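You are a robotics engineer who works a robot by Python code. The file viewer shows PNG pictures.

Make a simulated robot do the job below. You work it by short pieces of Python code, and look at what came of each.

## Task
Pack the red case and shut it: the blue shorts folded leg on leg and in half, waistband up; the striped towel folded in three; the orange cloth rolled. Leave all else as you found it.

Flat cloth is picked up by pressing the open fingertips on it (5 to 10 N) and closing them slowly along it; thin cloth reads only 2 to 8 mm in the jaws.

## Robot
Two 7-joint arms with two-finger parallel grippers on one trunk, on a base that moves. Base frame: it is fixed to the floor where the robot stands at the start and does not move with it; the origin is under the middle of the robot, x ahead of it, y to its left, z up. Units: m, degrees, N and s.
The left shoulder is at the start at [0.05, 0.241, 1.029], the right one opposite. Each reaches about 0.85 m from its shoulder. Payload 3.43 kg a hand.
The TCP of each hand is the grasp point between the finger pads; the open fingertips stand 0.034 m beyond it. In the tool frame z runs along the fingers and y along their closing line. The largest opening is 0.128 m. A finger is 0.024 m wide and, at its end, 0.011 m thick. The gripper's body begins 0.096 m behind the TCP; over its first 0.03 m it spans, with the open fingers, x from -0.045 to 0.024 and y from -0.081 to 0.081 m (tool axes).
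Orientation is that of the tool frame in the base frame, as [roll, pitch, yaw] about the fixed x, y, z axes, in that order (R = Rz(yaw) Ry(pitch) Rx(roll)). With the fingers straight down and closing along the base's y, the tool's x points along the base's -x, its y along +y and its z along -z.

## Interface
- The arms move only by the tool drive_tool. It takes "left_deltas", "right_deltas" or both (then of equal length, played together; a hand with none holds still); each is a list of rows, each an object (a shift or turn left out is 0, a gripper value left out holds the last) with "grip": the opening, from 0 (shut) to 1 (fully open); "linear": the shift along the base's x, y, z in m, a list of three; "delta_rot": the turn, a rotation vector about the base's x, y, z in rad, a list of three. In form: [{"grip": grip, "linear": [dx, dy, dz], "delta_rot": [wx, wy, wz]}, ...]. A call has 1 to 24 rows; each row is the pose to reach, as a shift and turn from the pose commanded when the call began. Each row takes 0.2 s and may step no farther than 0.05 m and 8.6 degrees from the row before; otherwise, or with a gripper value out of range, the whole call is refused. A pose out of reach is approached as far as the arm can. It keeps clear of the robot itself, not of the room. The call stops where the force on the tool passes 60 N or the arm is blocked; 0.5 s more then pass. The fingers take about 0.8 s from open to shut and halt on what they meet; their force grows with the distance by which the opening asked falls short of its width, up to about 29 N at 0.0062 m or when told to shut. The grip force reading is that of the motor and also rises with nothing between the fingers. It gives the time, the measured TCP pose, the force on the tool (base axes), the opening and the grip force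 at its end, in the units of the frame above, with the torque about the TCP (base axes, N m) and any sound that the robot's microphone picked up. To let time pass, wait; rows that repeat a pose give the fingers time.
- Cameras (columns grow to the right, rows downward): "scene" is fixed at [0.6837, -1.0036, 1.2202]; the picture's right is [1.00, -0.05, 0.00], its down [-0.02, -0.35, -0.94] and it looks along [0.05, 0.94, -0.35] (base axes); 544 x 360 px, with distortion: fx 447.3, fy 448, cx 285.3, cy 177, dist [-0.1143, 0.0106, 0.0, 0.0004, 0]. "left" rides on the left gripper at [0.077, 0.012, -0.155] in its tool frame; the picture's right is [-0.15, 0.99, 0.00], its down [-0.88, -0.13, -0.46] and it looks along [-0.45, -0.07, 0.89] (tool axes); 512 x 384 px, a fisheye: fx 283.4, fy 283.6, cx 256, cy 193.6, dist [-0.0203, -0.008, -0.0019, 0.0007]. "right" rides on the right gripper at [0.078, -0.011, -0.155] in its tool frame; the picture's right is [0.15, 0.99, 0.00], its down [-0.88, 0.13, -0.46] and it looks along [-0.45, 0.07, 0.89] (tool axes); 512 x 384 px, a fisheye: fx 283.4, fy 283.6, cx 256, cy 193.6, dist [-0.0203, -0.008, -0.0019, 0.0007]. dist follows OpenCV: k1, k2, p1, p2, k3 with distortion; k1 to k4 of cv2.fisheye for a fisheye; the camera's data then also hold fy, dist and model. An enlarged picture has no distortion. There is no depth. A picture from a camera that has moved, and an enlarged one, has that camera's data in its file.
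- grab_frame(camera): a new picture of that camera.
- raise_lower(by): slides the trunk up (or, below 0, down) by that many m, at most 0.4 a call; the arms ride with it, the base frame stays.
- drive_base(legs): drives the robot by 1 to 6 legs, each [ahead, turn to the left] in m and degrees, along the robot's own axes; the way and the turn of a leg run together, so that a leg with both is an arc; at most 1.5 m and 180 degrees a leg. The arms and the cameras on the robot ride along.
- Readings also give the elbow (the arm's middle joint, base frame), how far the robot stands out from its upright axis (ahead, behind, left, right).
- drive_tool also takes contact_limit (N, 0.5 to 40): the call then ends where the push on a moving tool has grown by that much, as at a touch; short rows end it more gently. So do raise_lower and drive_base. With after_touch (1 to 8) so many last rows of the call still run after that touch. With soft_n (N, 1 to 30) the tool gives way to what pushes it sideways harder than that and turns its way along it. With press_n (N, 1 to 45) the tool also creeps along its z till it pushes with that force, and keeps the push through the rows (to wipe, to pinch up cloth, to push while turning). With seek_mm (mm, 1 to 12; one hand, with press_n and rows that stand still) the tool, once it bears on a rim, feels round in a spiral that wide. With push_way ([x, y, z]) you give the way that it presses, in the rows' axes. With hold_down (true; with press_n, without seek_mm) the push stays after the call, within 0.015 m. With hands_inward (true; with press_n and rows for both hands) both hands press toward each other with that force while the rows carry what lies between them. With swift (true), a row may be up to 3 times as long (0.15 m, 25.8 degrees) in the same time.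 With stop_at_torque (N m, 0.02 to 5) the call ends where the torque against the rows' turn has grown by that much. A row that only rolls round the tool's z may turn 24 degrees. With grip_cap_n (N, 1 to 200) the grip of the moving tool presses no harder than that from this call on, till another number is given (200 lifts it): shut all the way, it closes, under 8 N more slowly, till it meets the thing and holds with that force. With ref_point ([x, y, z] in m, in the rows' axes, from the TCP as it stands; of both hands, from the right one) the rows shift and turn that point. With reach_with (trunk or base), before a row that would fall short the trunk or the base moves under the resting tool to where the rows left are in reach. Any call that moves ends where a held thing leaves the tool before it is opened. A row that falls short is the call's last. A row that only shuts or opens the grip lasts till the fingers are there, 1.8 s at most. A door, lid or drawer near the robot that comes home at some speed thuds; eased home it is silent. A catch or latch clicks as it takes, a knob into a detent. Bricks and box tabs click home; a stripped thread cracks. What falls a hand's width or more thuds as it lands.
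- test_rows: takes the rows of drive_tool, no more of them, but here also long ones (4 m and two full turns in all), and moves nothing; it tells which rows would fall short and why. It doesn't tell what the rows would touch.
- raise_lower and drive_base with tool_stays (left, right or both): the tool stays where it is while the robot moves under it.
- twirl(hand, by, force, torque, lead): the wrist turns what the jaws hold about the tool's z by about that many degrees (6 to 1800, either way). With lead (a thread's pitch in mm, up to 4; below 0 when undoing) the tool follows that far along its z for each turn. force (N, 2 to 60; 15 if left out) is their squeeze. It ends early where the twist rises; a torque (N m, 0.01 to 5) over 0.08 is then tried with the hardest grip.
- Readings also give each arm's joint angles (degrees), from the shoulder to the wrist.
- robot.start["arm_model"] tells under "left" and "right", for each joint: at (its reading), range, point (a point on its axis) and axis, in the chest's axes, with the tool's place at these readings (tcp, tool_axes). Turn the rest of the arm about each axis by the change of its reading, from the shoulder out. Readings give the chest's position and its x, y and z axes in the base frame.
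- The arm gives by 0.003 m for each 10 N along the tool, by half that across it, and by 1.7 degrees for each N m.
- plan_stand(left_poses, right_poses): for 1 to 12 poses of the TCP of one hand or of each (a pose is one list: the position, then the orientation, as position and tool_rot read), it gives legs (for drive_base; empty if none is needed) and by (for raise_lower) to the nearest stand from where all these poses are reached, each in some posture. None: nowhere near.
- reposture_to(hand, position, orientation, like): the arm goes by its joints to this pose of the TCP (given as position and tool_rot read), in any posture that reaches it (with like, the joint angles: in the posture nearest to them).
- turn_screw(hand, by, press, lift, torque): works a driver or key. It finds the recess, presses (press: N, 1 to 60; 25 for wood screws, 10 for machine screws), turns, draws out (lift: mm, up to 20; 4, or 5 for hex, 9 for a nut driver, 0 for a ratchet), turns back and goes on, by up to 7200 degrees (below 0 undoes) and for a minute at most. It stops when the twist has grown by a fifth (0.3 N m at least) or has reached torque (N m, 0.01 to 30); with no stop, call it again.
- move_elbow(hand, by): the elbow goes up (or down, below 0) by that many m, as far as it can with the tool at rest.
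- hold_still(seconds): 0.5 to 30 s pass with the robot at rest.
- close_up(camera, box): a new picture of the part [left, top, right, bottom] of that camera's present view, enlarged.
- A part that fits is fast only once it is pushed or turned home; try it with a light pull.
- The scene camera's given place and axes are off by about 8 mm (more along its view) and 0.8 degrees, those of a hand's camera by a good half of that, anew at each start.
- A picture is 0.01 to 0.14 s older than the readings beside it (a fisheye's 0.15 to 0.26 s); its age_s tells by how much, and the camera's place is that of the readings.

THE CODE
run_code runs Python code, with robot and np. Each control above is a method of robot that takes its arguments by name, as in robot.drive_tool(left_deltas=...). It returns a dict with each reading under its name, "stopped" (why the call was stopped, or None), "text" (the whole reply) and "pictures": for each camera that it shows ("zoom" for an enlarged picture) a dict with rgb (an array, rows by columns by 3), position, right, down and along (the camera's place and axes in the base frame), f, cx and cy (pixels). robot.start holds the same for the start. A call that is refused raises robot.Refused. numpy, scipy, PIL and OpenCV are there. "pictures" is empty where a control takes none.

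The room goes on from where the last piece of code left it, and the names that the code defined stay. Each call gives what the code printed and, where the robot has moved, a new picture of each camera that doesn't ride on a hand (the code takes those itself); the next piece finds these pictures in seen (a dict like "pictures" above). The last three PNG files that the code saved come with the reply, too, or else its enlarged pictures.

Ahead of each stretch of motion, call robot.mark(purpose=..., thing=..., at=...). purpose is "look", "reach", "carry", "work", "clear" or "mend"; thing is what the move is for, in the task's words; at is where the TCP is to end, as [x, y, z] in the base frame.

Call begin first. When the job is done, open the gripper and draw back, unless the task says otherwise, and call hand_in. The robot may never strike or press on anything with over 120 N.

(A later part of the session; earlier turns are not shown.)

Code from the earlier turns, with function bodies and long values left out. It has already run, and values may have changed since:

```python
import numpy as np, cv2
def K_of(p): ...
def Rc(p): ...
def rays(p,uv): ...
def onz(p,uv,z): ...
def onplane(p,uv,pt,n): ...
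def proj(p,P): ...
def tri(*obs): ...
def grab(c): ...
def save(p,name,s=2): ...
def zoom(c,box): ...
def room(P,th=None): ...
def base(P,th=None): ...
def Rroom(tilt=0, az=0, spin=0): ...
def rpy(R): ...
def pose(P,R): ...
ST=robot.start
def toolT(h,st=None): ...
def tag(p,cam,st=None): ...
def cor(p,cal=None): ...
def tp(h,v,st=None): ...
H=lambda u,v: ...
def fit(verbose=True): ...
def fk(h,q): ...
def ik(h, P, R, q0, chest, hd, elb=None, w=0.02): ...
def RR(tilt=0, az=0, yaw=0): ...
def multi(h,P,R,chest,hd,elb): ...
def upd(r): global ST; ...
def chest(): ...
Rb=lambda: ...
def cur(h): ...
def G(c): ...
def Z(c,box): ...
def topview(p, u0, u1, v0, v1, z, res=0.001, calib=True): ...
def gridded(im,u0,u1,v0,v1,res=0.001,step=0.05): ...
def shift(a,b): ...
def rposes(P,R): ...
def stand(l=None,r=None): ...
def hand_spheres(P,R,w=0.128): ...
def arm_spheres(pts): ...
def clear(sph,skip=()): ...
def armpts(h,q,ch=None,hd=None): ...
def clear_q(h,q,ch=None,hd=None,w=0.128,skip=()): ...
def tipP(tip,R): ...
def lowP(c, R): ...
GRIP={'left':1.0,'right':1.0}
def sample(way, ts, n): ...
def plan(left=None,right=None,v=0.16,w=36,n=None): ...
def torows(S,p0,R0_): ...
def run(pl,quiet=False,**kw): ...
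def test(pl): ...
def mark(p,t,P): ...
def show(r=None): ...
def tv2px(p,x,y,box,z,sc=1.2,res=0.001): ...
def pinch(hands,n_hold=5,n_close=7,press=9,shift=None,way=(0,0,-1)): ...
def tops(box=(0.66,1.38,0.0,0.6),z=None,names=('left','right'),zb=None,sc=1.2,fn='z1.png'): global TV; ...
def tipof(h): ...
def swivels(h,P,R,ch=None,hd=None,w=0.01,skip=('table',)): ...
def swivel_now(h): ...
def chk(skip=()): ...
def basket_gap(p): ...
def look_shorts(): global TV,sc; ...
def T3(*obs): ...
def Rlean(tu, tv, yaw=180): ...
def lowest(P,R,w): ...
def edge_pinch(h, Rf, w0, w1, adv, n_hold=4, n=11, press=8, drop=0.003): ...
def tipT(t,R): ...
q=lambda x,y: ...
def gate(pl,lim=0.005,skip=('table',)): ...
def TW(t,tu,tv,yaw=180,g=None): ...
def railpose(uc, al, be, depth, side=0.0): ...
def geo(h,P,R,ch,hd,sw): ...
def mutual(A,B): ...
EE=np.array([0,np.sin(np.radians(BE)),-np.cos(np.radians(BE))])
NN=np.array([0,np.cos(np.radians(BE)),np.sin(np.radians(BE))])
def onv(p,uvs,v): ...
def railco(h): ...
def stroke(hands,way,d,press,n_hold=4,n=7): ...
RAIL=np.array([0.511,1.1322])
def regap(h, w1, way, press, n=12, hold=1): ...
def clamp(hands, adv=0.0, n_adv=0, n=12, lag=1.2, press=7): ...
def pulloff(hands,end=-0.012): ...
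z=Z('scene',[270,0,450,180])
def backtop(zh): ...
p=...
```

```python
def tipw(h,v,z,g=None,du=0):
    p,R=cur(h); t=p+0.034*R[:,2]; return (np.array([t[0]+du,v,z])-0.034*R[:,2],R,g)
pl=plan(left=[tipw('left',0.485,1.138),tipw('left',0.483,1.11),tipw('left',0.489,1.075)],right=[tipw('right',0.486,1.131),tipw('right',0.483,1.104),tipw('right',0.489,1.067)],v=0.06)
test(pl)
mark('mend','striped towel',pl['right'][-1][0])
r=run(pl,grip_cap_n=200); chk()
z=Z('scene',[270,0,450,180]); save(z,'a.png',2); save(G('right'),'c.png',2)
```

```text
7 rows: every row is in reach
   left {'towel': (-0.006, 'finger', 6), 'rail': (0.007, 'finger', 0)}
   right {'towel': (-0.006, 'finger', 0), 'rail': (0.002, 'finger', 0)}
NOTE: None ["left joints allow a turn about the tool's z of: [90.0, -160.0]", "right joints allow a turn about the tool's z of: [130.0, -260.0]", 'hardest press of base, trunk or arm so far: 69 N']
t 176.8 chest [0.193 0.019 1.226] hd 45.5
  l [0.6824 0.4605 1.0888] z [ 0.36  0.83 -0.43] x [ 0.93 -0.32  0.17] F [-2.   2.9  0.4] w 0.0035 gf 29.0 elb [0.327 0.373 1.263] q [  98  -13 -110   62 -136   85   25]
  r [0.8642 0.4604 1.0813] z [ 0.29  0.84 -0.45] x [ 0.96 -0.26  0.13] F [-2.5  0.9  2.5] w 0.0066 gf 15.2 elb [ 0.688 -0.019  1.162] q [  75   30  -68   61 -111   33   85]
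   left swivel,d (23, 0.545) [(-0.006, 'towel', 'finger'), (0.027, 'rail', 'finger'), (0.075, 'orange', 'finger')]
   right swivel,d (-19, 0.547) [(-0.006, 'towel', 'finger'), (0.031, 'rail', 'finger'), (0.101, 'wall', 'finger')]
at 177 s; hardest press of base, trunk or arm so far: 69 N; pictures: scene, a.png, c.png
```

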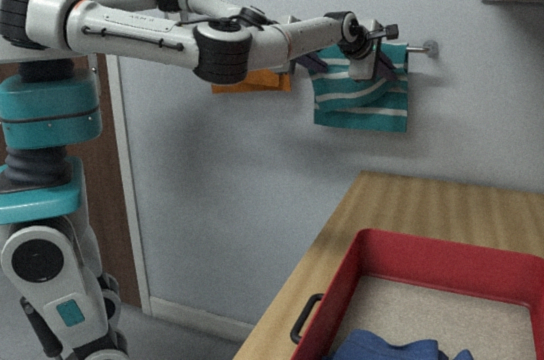

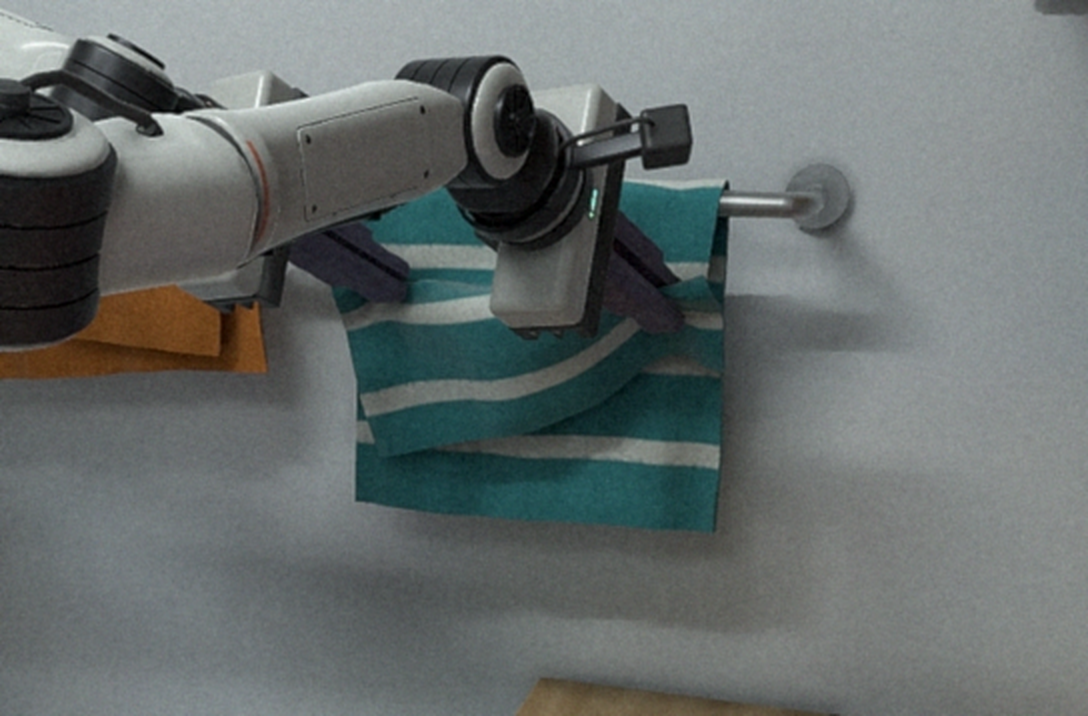

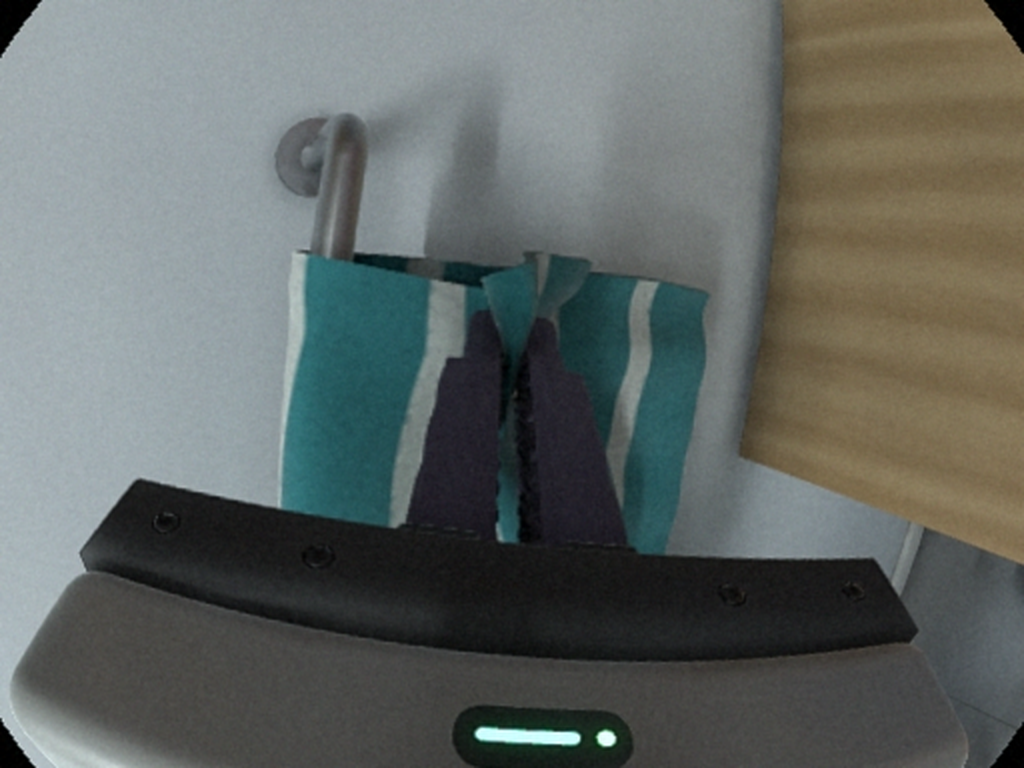

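```python
pl=plan(right=[tipw('right',0.478,1.062,0.3),tipw('right',0.45,1.05,0.6),tipw('right',0.425,1.058,0.7)],v=0.08)
test(pl)
mark('clear','striped towel',pl['right'][-1][0])
r=run(pl); chk()
z=Z('scene',[270,0,450,180]); save(z,'a.png',2); save(G('right'),'c.png',2)
```

```text
5 rows: every row is in reach
   right {'towel': (-0.006, 'finger', 0), 'rail': (0.029, 'finger', 1)}
NOTE: None ["right joints allow a turn about the tool's z of: [130.0, -350.0]", 'hardest press of base, trunk or arm so far: 69 N']
t 178.5 chest [0.193 0.019 1.226] hd 45.5
  l [0.6824 0.4606 1.0889] z [ 0.36  0.83 -0.43] x [ 0.93 -0.32  0.17] F [-1.9  2.2 -0.2] w 0.0035 gf 28.6 elb [0.327 0.373 1.263] q [  98  -13 -110   62 -136   85   25]
  r [0.8638 0.3959 1.0736] z [ 0.29  0.85 -0.45] x [ 0.96 -0.26  0.14] F [-2.8  1.6  3.3] w 0.0901 gf 0.0 elb [ 0.7   -0.088  1.153] q [  71   42  -67   76 -114   33   89]
   left swivel,d (23, 0.545) [(-0.006, 'towel', 'finger'), (0.027, 'rail', 'finger'), (0.075, 'orange', 'finger')]
   right swivel,d (-16, 0.505) [(0.036, 'towel', 'finger'), (0.047, 'rail', 'finger'), (0.146, 'wall', 'finger')]
at 180 s; hardest press of base, trunk or arm so far: 69 N; pictures: scene, a.png, c.png
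```

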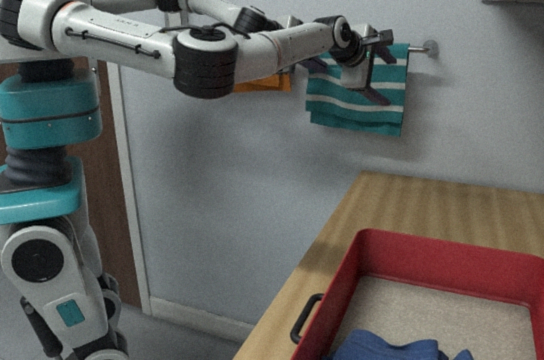

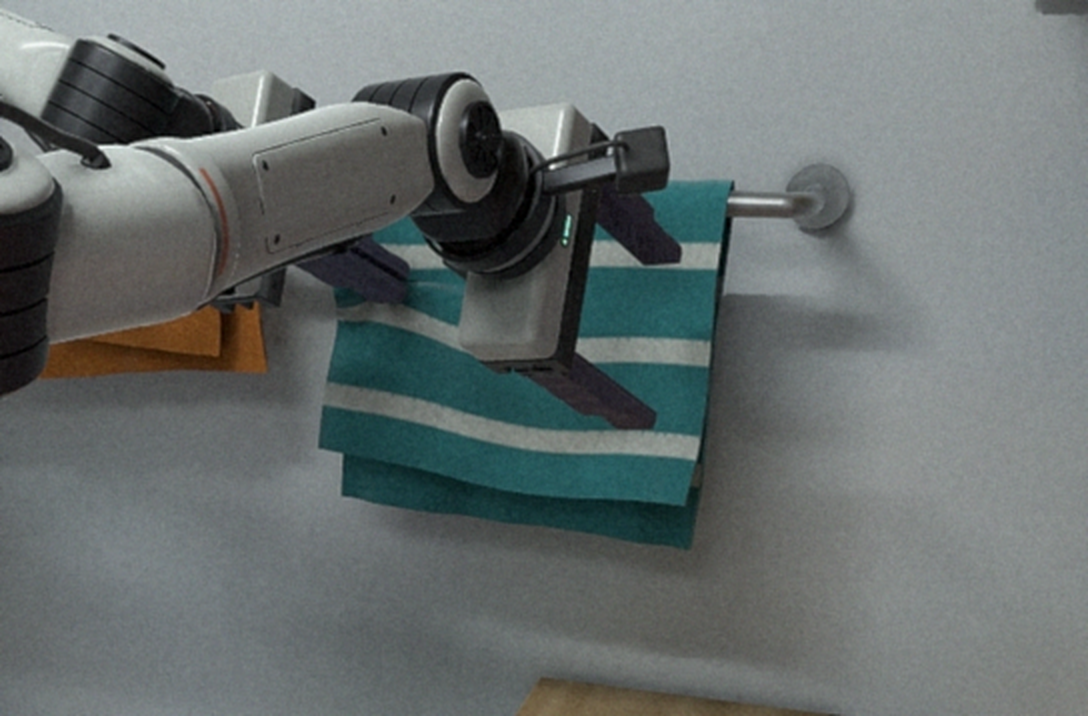

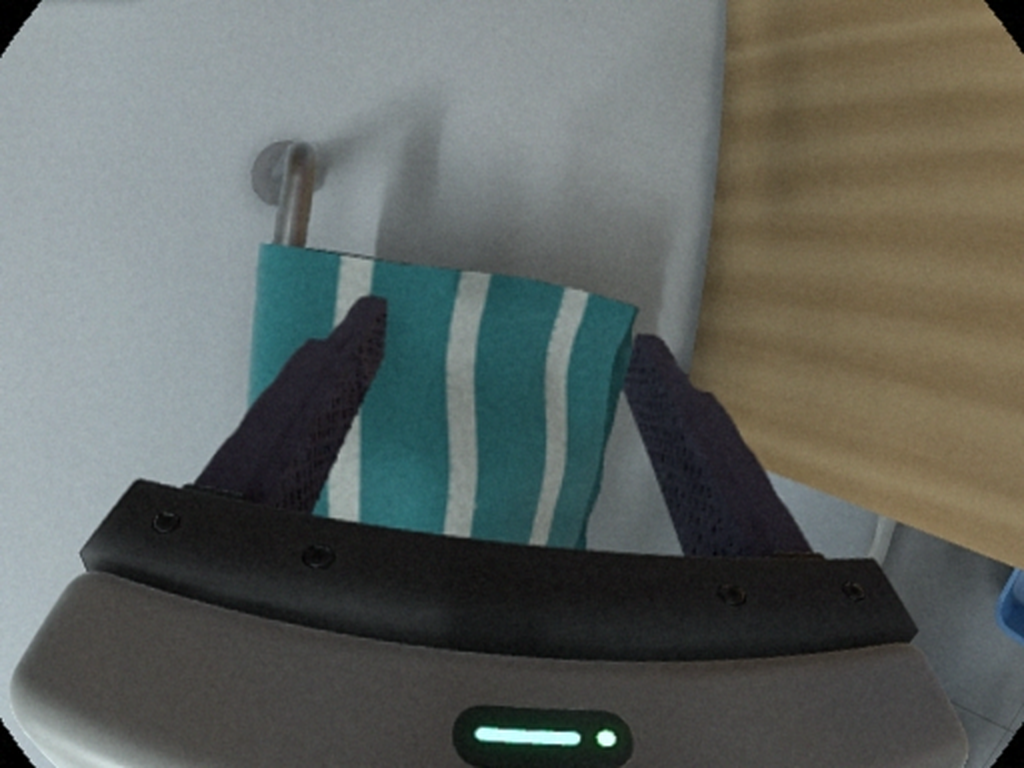

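```python
W=0.06
Pl,Rl=railpose(0.688,21,62,-0.014,0.024-W/2); Pr,Rr=railpose(0.866,17,62,-0.014,0.024-W/2)
print(Pl,Pr,cur('left')[0],cur('right')[0])
pl=plan(left=[tipw('left',0.478,1.07,0.25),tipw('left',0.452,1.068,0.45),tipw('left',0.455,1.122,W/0.128),(Pl,Rl,W/0.128)],
        right=[tipw('right',0.43,1.075,0.62),tipw('right',0.44,1.098,0.55),tipw('right',0.46,1.126,W/0.128),(Pr,Rr,W/0.128)],v=0.08)
test(pl)
for i in (3,5,len(pl['left'])-1): swivels('left',*pl['left'][i][:2])
```

```text
[0.6835 0.4678 1.1484] [0.8622 0.4671 1.1487] [0.6824 0.4606 1.0889] [0.8638 0.3959 1.0736]
9 rows: every row is in reach
   left {'towel': (-0.005, 'finger', 0), 'rail': (0.02, 'finger', 8)}
   right {'towel': (0.007, 'finger', 8), 'rail': (0.021, 'finger', 7)}
left d 0.543 {55: (0.201, 'orange'), 20: (0.121, 'orange'), 0: (0.087, 'orange'), -30: (0.09, 'orange'), -50: (0.121, 'orange'), -70: (0.164, 'orange')}
left d 0.542 {55: (0.216, 'orange'), 20: (0.134, 'orange'), 0: (0.096, 'orange'), -30: (0.089, 'orange'), -50: (0.12, 'orange'), -70: (0.162, 'orange')}
left d 0.546 {55: (0.193, 'orange'), 20: (0.127, 'orange'), 0: (0.087, 'orange'), -30: (0.073, 'orange'), -50: (0.101, 'orange'), -70: (0.142, 'orange')}
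at 182 s; hardest press of base, trunk or arm so far: 69 N; pictures: scene
```

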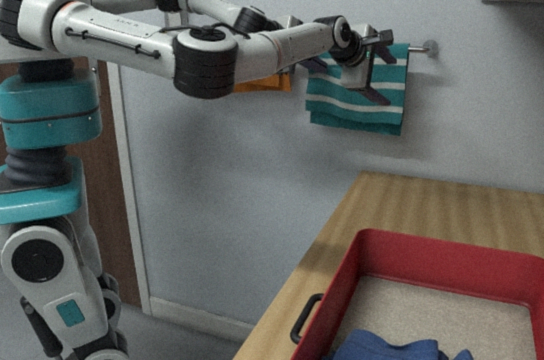

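```python
pl=plan(left=[tipw('left',0.478,1.07,0.25),tipw('left',0.445,1.066,0.47),tipw('left',0.452,1.122,W/0.128),(Pl,Rl,W/0.128)],
        right=[tipw('right',0.43,1.075,0.62),tipw('right',0.44,1.098,0.55),tipw('right',0.46,1.126,W/0.128),(Pr,Rr,W/0.128)],v=0.065)
mark('reach','striped towel',Pr)
r=run(pl); chk(); print(railco('left'),railco('right'))
z=Z('scene',[270,0,450,180]); save(z,'a.png',2); l=G('left'); r_=G('right'); save(l,'b.png',2); save(r_,'c.png',2)
```

```text
NOTE: None ["left joints allow a turn about the tool's z of: [140.0, -160.0]", "right joints allow a turn about the tool's z of: [90.0, -260.0]", 'hardest press of base, trunk or arm so far: 69 N']
t 184.6 chest [0.193 0.019 1.226] hd 45.5
  l [0.6838 0.468  1.1479] z [ 0.36  0.82 -0.44] x [ 0.93 -0.31  0.17] F [-3.7  1.4  0.4] w 0.0605 gf 0.0 elb [0.319 0.376 1.293] q [ 104  -12 -106   61 -133   86   19]
  r [0.8623 0.4677 1.1483] z [ 0.29  0.85 -0.45] x [ 0.96 -0.26  0.14] F [-1.9  0.3  2.3] w 0.0601 gf 0.1 elb [ 0.689 -0.007  1.194] q [  82   28  -67   59 -109   39   84]
   left swivel,d (23, 0.546) [(0.006, 'towel', 'finger'), (0.021, 'rail', 'finger'), (0.081, 'orange', 'finger')]
   right swivel,d (-20, 0.55) [(0.005, 'towel', 'finger'), (0.019, 'rail', 'finger'), (0.081, 'wall', 'finger')]
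('depth -0.0136 upper pad 0.0239 lower pad -0.0366', 'Fn 1.0') ('depth -0.0133 upper pad 0.0240 lower pad -0.0361', 'Fn 2.2')
at 185 s; hardest press of base, trunk or arm so far: 69 N; pictures: scene, a.png, b.png, c.png
```

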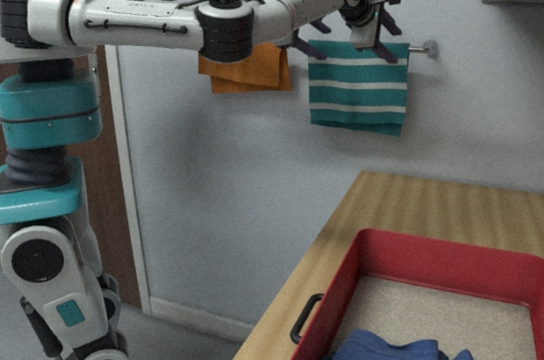

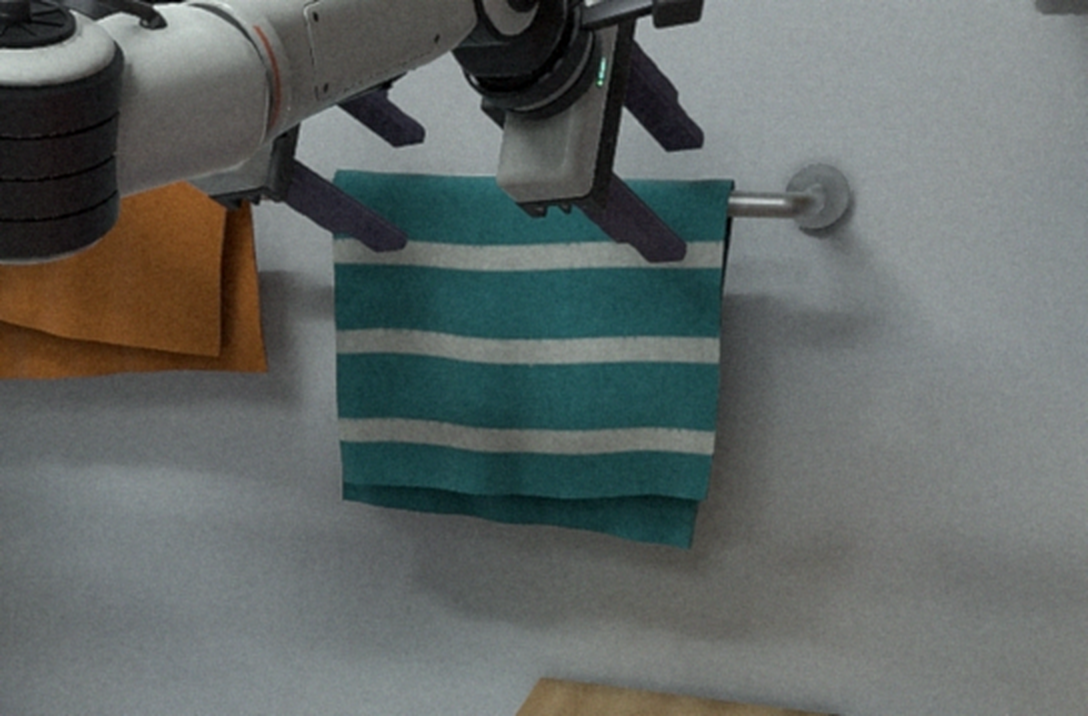

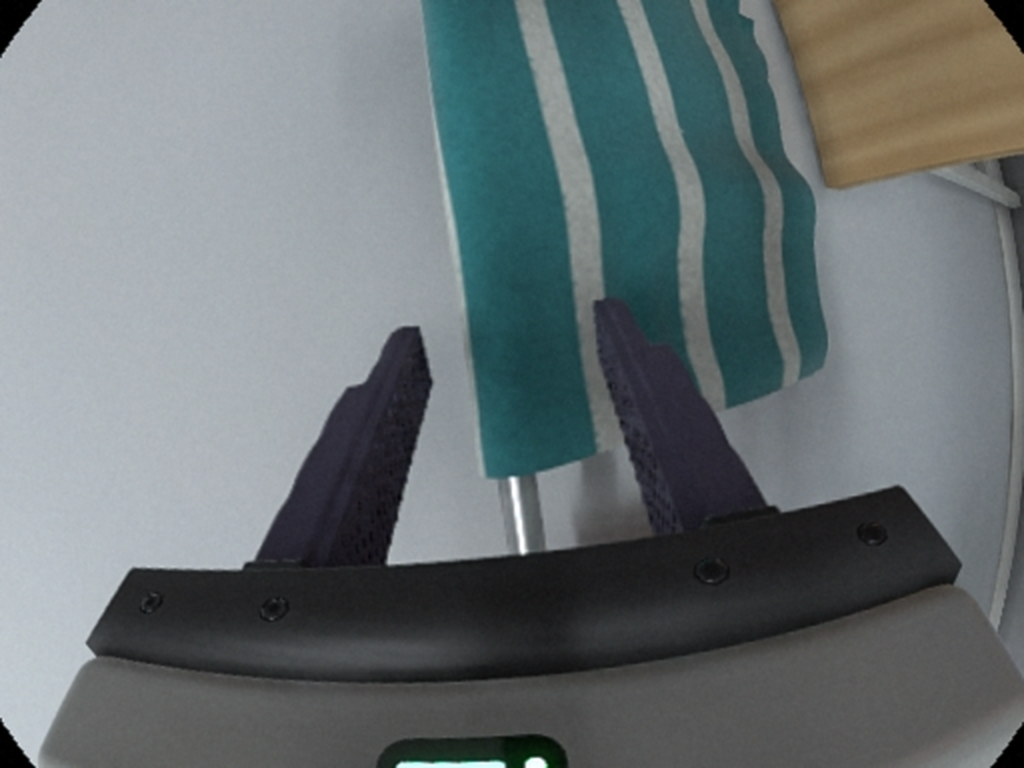

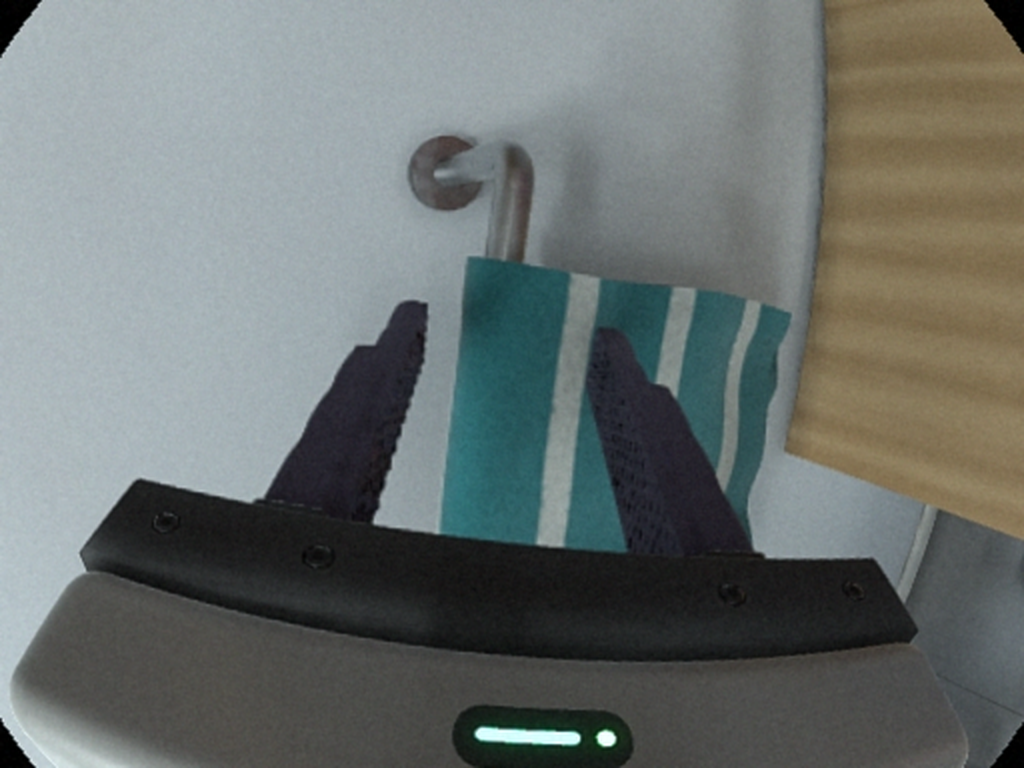

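```python
def stripes(z,col,v=0.501):
    im=z['rgb'].astype(float); c=im[:,col-2:col+3].mean(1); wh=(c[:,0]>0.75*c[:,1])&(c.sum(1)>250)
    e=np.where(np.diff(wh.astype(int))!=0)[0]+0.5
    return onv(z,np.c_[np.full(len(e),col),e],v)
for col in (178,215,275,352):
    print(col,stripes(z,col)[:,[0,2]].round(4).tolist())
print(onv(z,np.array([[172,242],[352,250],[168,86],[366,91]],float),0.501), onv(z,np.array([[171.5,249.5],[345,273.5]],float),0.521))
```

```text
178 [[0.6602, 1.2414], [0.6614, 1.1946], [0.6614, 1.1921], [0.6619, 1.175], [0.6627, 1.1425], [0.6638, 1.0978], [0.6642, 1.0848], [0.6653, 1.0398], [0.6657, 1.025], [0.6668, 0.9783], [0.6672, 0.9629], [0.6683, 0.9203]]
215 [[0.7101, 1.2142], [0.7131, 1.1414], [0.7148, 1.0998], [0.7154, 1.0845], [0.7172, 1.0415], [0.7178, 1.0256], [0.7197, 0.981], [0.7203, 0.9659], [0.7229, 0.9011], [0.723, 0.8997], [0.7231, 0.8968]]
275 [[0.7901, 1.1651], [0.7918, 1.1386], [0.7942, 1.1018], [0.7953, 1.0855], [0.7982, 1.041], [0.7992, 1.0255], [0.8021, 0.982], [0.8031, 0.9659], [0.8076, 0.8971]]
352 [[0.8869, 1.1437], [0.8904, 1.1068], [0.8919, 1.0912], [0.896, 1.0481], [0.8975, 1.0319], [0.9015, 0.9898], [0.903, 0.9743], [0.9098, 0.9025], [0.91, 0.8998], [0.9102, 0.8985]]
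[[0.6592 0.501  0.9317]
 [0.9059 0.501  0.9434]
 [0.6488 0.501  1.1415]
 [0.9038 0.501  1.1424]] [[0.6521 0.521  0.9154]
 [0.8977 0.521  0.9055]]
at 185 s; hardest press of base, trunk or arm so far: 69 N; pictures: none, as the robot has not moved
```

```python
W=0.048
def rp(h,depth,up,w): 
    P,R=railpose(0.688 if h=='left' else 0.866,21 if h=='left' else 17,62,depth,up-w/2); return (P,R,w/0.128)
pl=plan(left=[rp('left',0.003,0.023,W),rp('left',0.005,0.011,W)],right=[rp('right',0.007,0.023,W),rp('right',0.009,0.011,W)],v=0.04)
test(pl)
for h in('left','right'):
    P,R,g=rp(h,0.054,0.010,W); print(clear(hand_spheres(P,R,W),('towel','rail'))); swivels(h,P,R)
mark('reach','striped towel',pl['right'][-1][0])
r=run(pl); print(railco('left'),railco('right'))
```

```text
5 rows: every row is in reach
   left {'towel': (-0.006, 'finger', 1), 'rail': (0.001, 'finger', 4)}
   right {'towel': (-0.006, 'finger', 1), 'rail': (-0.0, 'finger', 4)}
[(0.029, 'wall', 'finger'), (0.032, 'orange', 'body'), (0.3, 'table', 'finger')]
left d 0.553 {55: (0.125, 'orange'), 20: (0.098, 'orange'), 0: (0.061, 'orange'), -30: (0.052, 'orange'), -50: (0.08, 'orange'), -70: (0.117, 'orange')}
[(0.029, 'wall', 'finger'), (0.152, 'shelf', 'cam'), (0.197, 'orange', 'body')]
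right d 0.589 {55: (0.13, 'towel'), 20: (0.13, 'towel'), 0: (0.13, 'towel'), -30: (0.13, 'towel'), -50: (0.13, 'towel'), -70: (0.13, 'towel')}
NOTE: None ["left joints allow a turn about the tool's z of: [150.0, -160.0]", "right joints allow a turn about the tool's z of: [120.0, -260.0]", 'hardest press of base, trunk or arm so far: 69 N']
t 186.1 chest [0.193 0.019 1.226] hd 45.5
  l [0.6836 0.4812 1.1338] z [ 0.36  0.83 -0.43] x [ 0.93 -0.32  0.17] F [-2.7  2.8  1.3] w 0.0484 gf 0.2 elb [0.318 0.38  1.285] q [ 102  -11 -108   60 -134   84   20]
  r [0.8621 0.4839 1.1332] z [ 0.3   0.84 -0.45] x [ 0.95 -0.26  0.14] F [-2.   1.7  4.1] w 0.048 gf 0.5 elb [0.682 0.009 1.19 ] q [  81   25  -67   55 -110   37   84]
('depth 0.0047 upper pad 0.0118 lower pad -0.0366', 'Fn 2.5') ('depth 0.0081 upper pad 0.0122 lower pad -0.0358', 'Fn 4.4')
at 186 s; hardest press of base, trunk or arm so far: 69 N; pictures: scene
```

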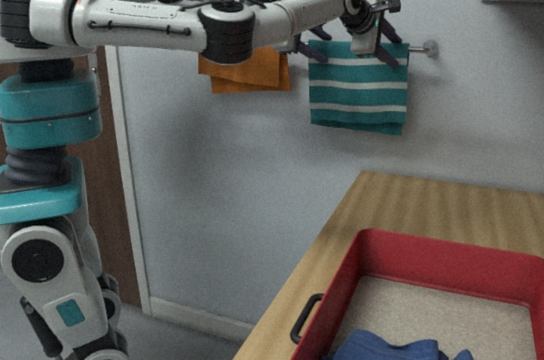

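```python
D={'left':0.046,'right':0.042}; kw={}
for h in D:
    kw[h+'_deltas']=[{'linear':[0,0,0],'grip':GRIP[h]}]*3+[{'linear':[float(x) for x in Rb()@(EE*D[h]*(i+1)/8)],'grip':GRIP[h]} for i in range(8)]
mark('work','striped towel',cur('right')[0]+EE*D['right'])
r=robot.drive_tool(press_n=7,push_way=[float(x) for x in Rb()@(-NN)],**kw); show(r)
print(railco('left'),railco('right')); chk()
z=Z('scene',[270,0,450,180]); save(z,'a.png',2); l=G('left'); r_=G('right'); save(l,'b.png',2); save(r_,'c.png',2)
```

```text
NOTE: None ["left joints allow a turn about the tool's z of: [200.0, -160.0]", "right joints allow a turn about the tool's z of: [100.0, -240.0]", 'hardest press of base, trunk or arm so far: 69 N']
t 189.1 chest [0.192 0.019 1.226] hd 45.5
  l [0.6831 0.5202 1.1121] z [ 0.36  0.83 -0.43] x [ 0.93 -0.31  0.17] F [-3.9  3.1  6.8] w 0.0488 gf 3.0 elb [0.312 0.394 1.271] q [ 100   -8 -110   58 -136   79   20]
  r [0.8609 0.5194 1.1122] z [ 0.3   0.84 -0.45] x [ 0.96 -0.26  0.14] F [-2.5  1.9  6.8] w 0.0488 gf 2.4 elb [0.659 0.053 1.187] q [  81   16  -66   41 -106   34   75]
('depth 0.0493 upper pad 0.0112 lower pad -0.0376', 'Fn 7.4') ('depth 0.0492 upper pad 0.0108 lower pad -0.0380', 'Fn 6.9')
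   left swivel,d (23, 0.553) [(-0.009, 'towel', 'finger'), (-0.008, 'rail', 'finger'), (0.031, 'wall', 'finger')]
   right swivel,d (-23, 0.585) [(-0.009, 'towel', 'finger'), (-0.007, 'rail', 'finger'), (0.032, 'wall', 'finger')]
at 190 s; hardest press of base, trunk or arm so far: 69 N; pictures: scene, a.png, b.png, c.png
```

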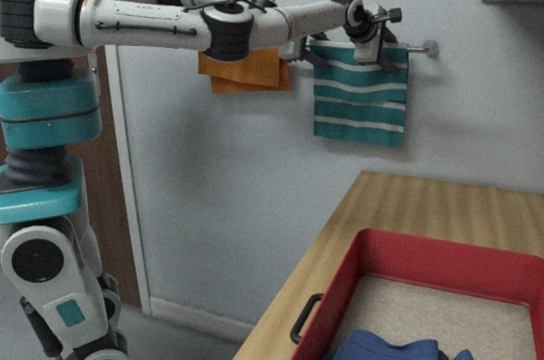

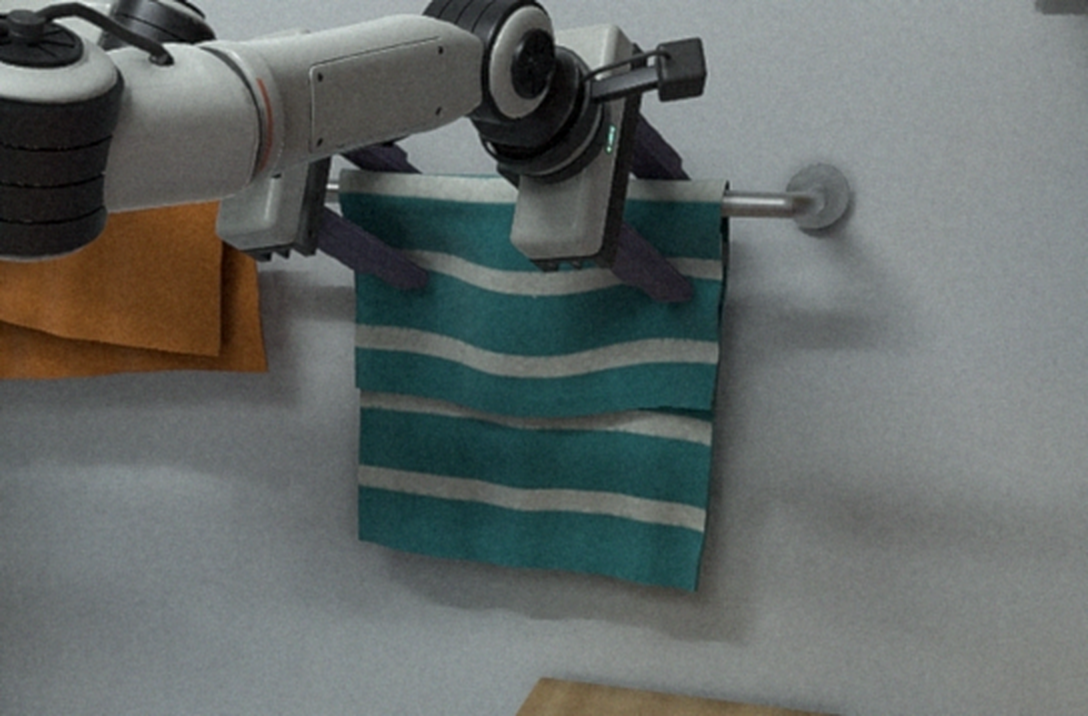

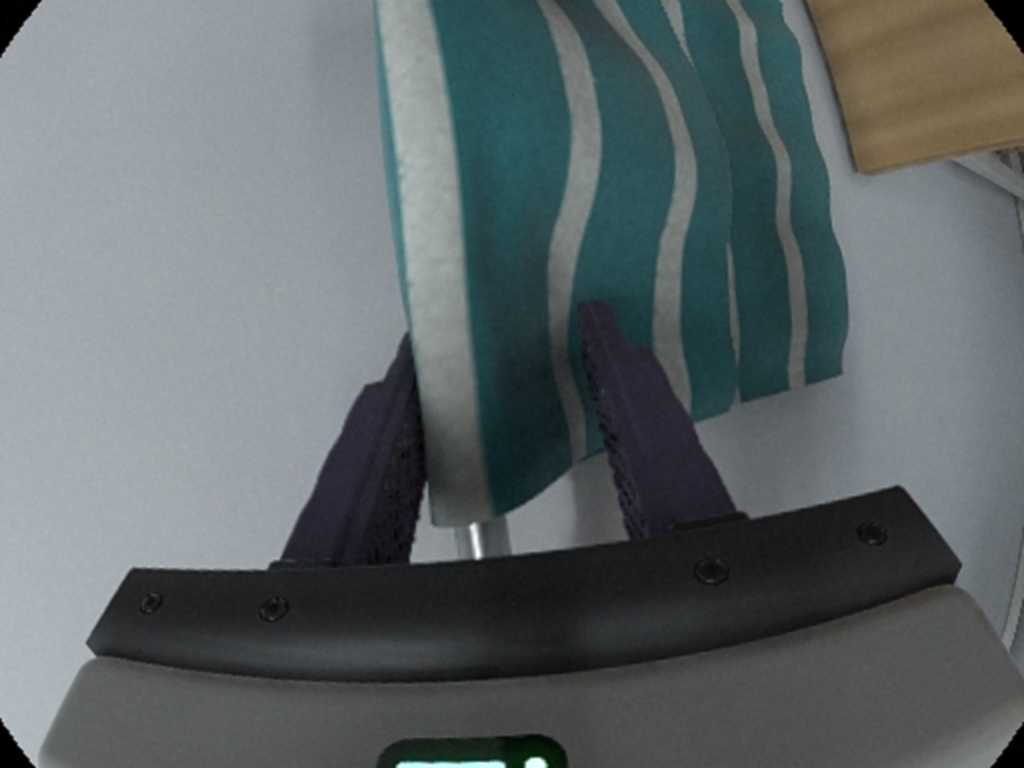

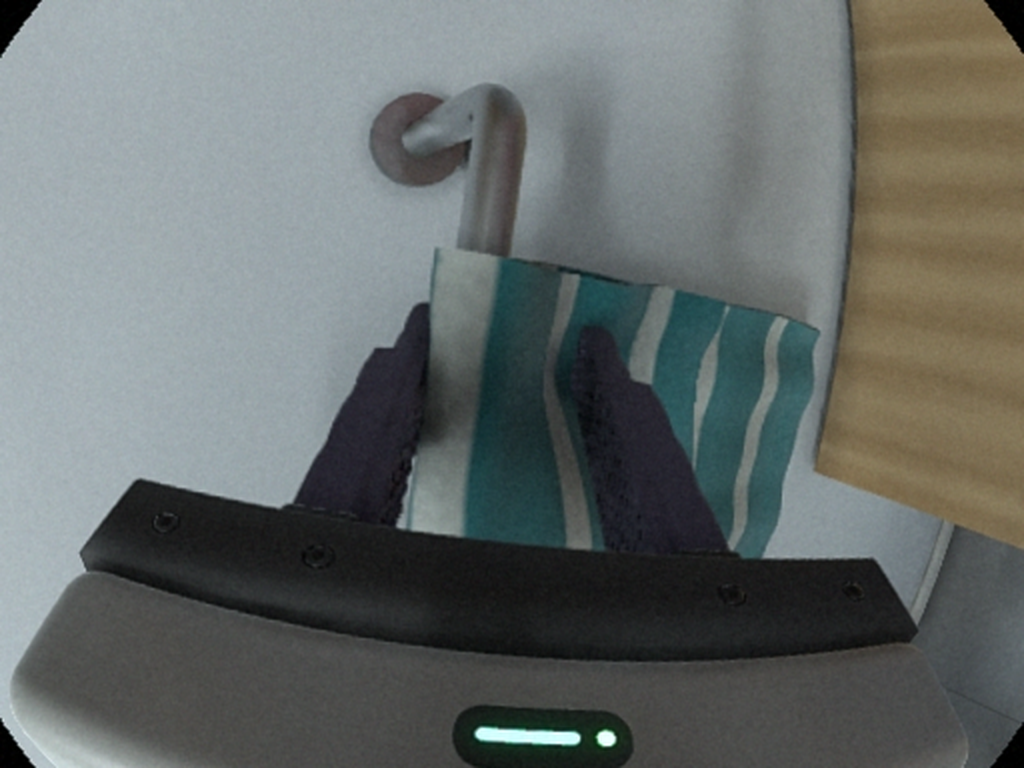

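```python
mark('reach','striped towel',cur('right')[0]+NN*0.014+EE*0.003)
r=clamp(['left','right'],adv=0.003,n_adv=1,n=8)
print(railco('left'),railco('right')); chk()
z=Z('scene',[270,0,450,180]); save(z,'a.png',1); l=G('left'); r_=G('right'); save(l,'b.png',1.5); save(r_,'c.png',1.5)
```

```text
NOTE: None ["left joints allow a turn about the tool's z of: [190.0, -170.0]", "right joints allow a turn about the tool's z of: [100.0, -240.0]", 'hardest press of base, trunk or arm so far: 69 N']
t 193.1 chest [0.192 0.019 1.226] hd 45.5
  l [0.6824 0.5296 1.1222] z [ 0.36  0.83 -0.43] x [ 0.93 -0.32  0.17] F [-3.1  1.8  3.4] w 0.0203 gf 28.6 elb [0.309 0.398 1.275] q [ 101   -7 -109   58 -136   78   18]
  r [0.8598 0.529  1.1223] z [ 0.29  0.84 -0.45] x [ 0.96 -0.26  0.14] F [-6.   0.8  4.7] w 0.0203 gf 28.9 elb [0.65  0.067 1.197] q [  83   13  -66   36 -104   35   71]
('depth 0.0529 upper pad 0.0103 lower pad -0.0100', 'Fn 3.8') ('depth 0.0531 upper pad 0.0098 lower pad -0.0105', 'Fn 4.5')
   left swivel,d (23, 0.553) [(-0.009, 'rail', 'finger'), (-0.009, 'towel', 'finger'), (0.029, 'wall', 'finger')]
   right swivel,d (-24, 0.593) [(-0.009, 'rail', 'finger'), (-0.009, 'towel', 'finger'), (0.029, 'wall', 'finger')]
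at 193 s; hardest press of base, trunk or arm so far: 69 N; pictures: scene, a.png, b.png, c.png
```

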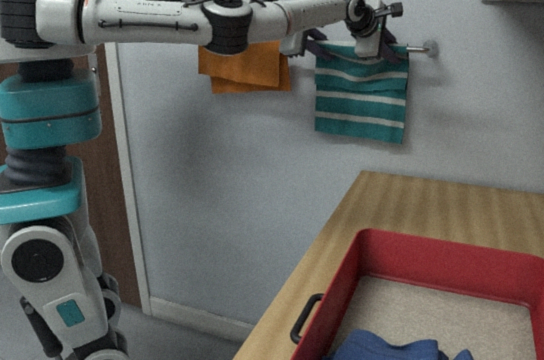

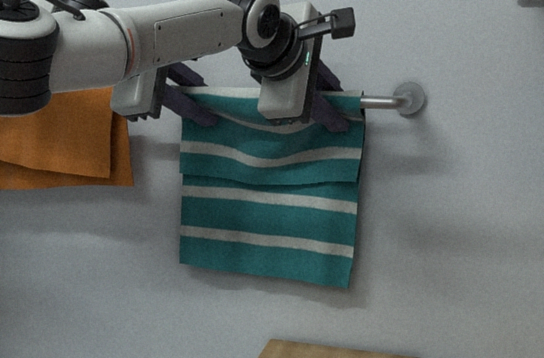

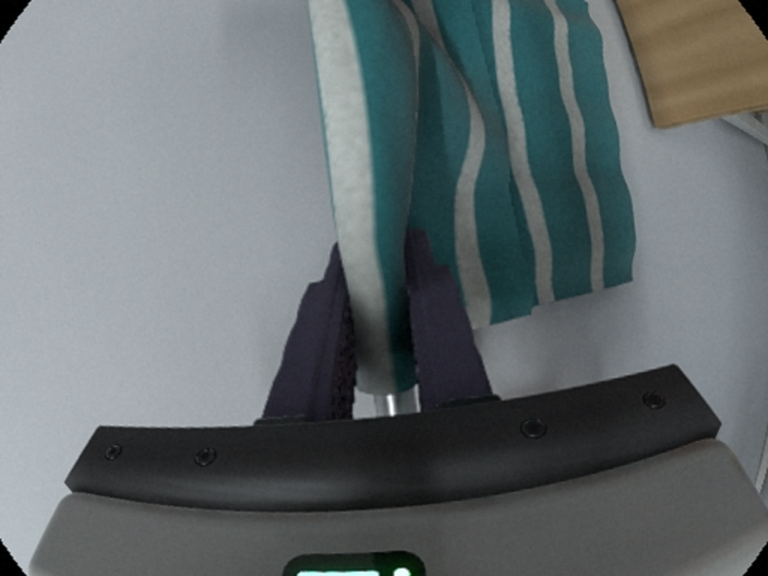

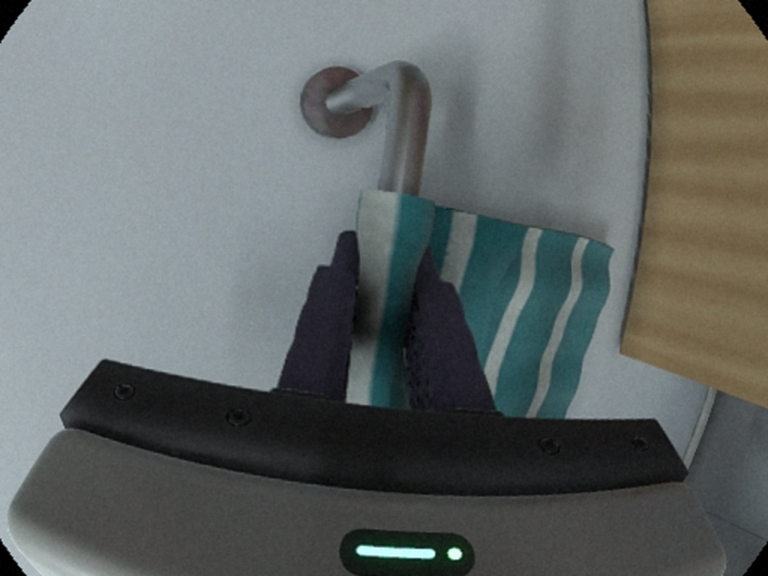

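```python
mark('carry','striped towel',cur('right')[0]-EE*0.065)
r=pulloff(['left','right'])
print(railco('left'),railco('right')); chk()
z=Z('scene',[270,0,450,180]); save(z,'a.png',2); l=G('left'); r_=G('right'); save(l,'b.png',1.5); save(r_,'c.png',1.5)
```

```text
NOTE: None ["left joints allow a turn about the tool's z of: [140.0, -170.0]", "right joints allow a turn about the tool's z of: [90.0, -260.0]", 'hardest press of base, trunk or arm so far: 69 N']
t 197.7 chest [0.193 0.019 1.226] hd 45.5
  l [0.6832 0.4717 1.1509] z [ 0.36  0.82 -0.44] x [ 0.93 -0.31  0.17] F [-2.3 -0.2 -0.4] w 0.0066 gf 15.3 elb [0.317 0.377 1.294] q [ 104  -11 -106   61 -133   86   19]
  r [0.8617 0.4708 1.1511] z [ 0.29  0.84 -0.45] x [ 0.96 -0.26  0.14] F [-2.6  0.6  2.4] w 0.0066 gf 14.2 elb [ 0.688 -0.002  1.196] q [  82   28  -67   58 -109   40   84]
('depth -0.0117 upper pad 0.0013 lower pad -0.0053', 'Fn -0.4') ('depth -0.0119 upper pad 0.0010 lower pad -0.0056', 'Fn 2.4')
   left swivel,d (23, 0.546) [(-0.006, 'towel', 'finger'), (-0.002, 'rail', 'finger'), (0.075, 'orange', 'finger')]
   right swivel,d (-20, 0.552) [(-0.006, 'towel', 'finger'), (-0.002, 'rail', 'finger'), (0.09, 'wall', 'finger')]
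at 199 s; hardest press of base, trunk or arm so far: 69 N; pictures: scene, a.png, b.png, c.png
```

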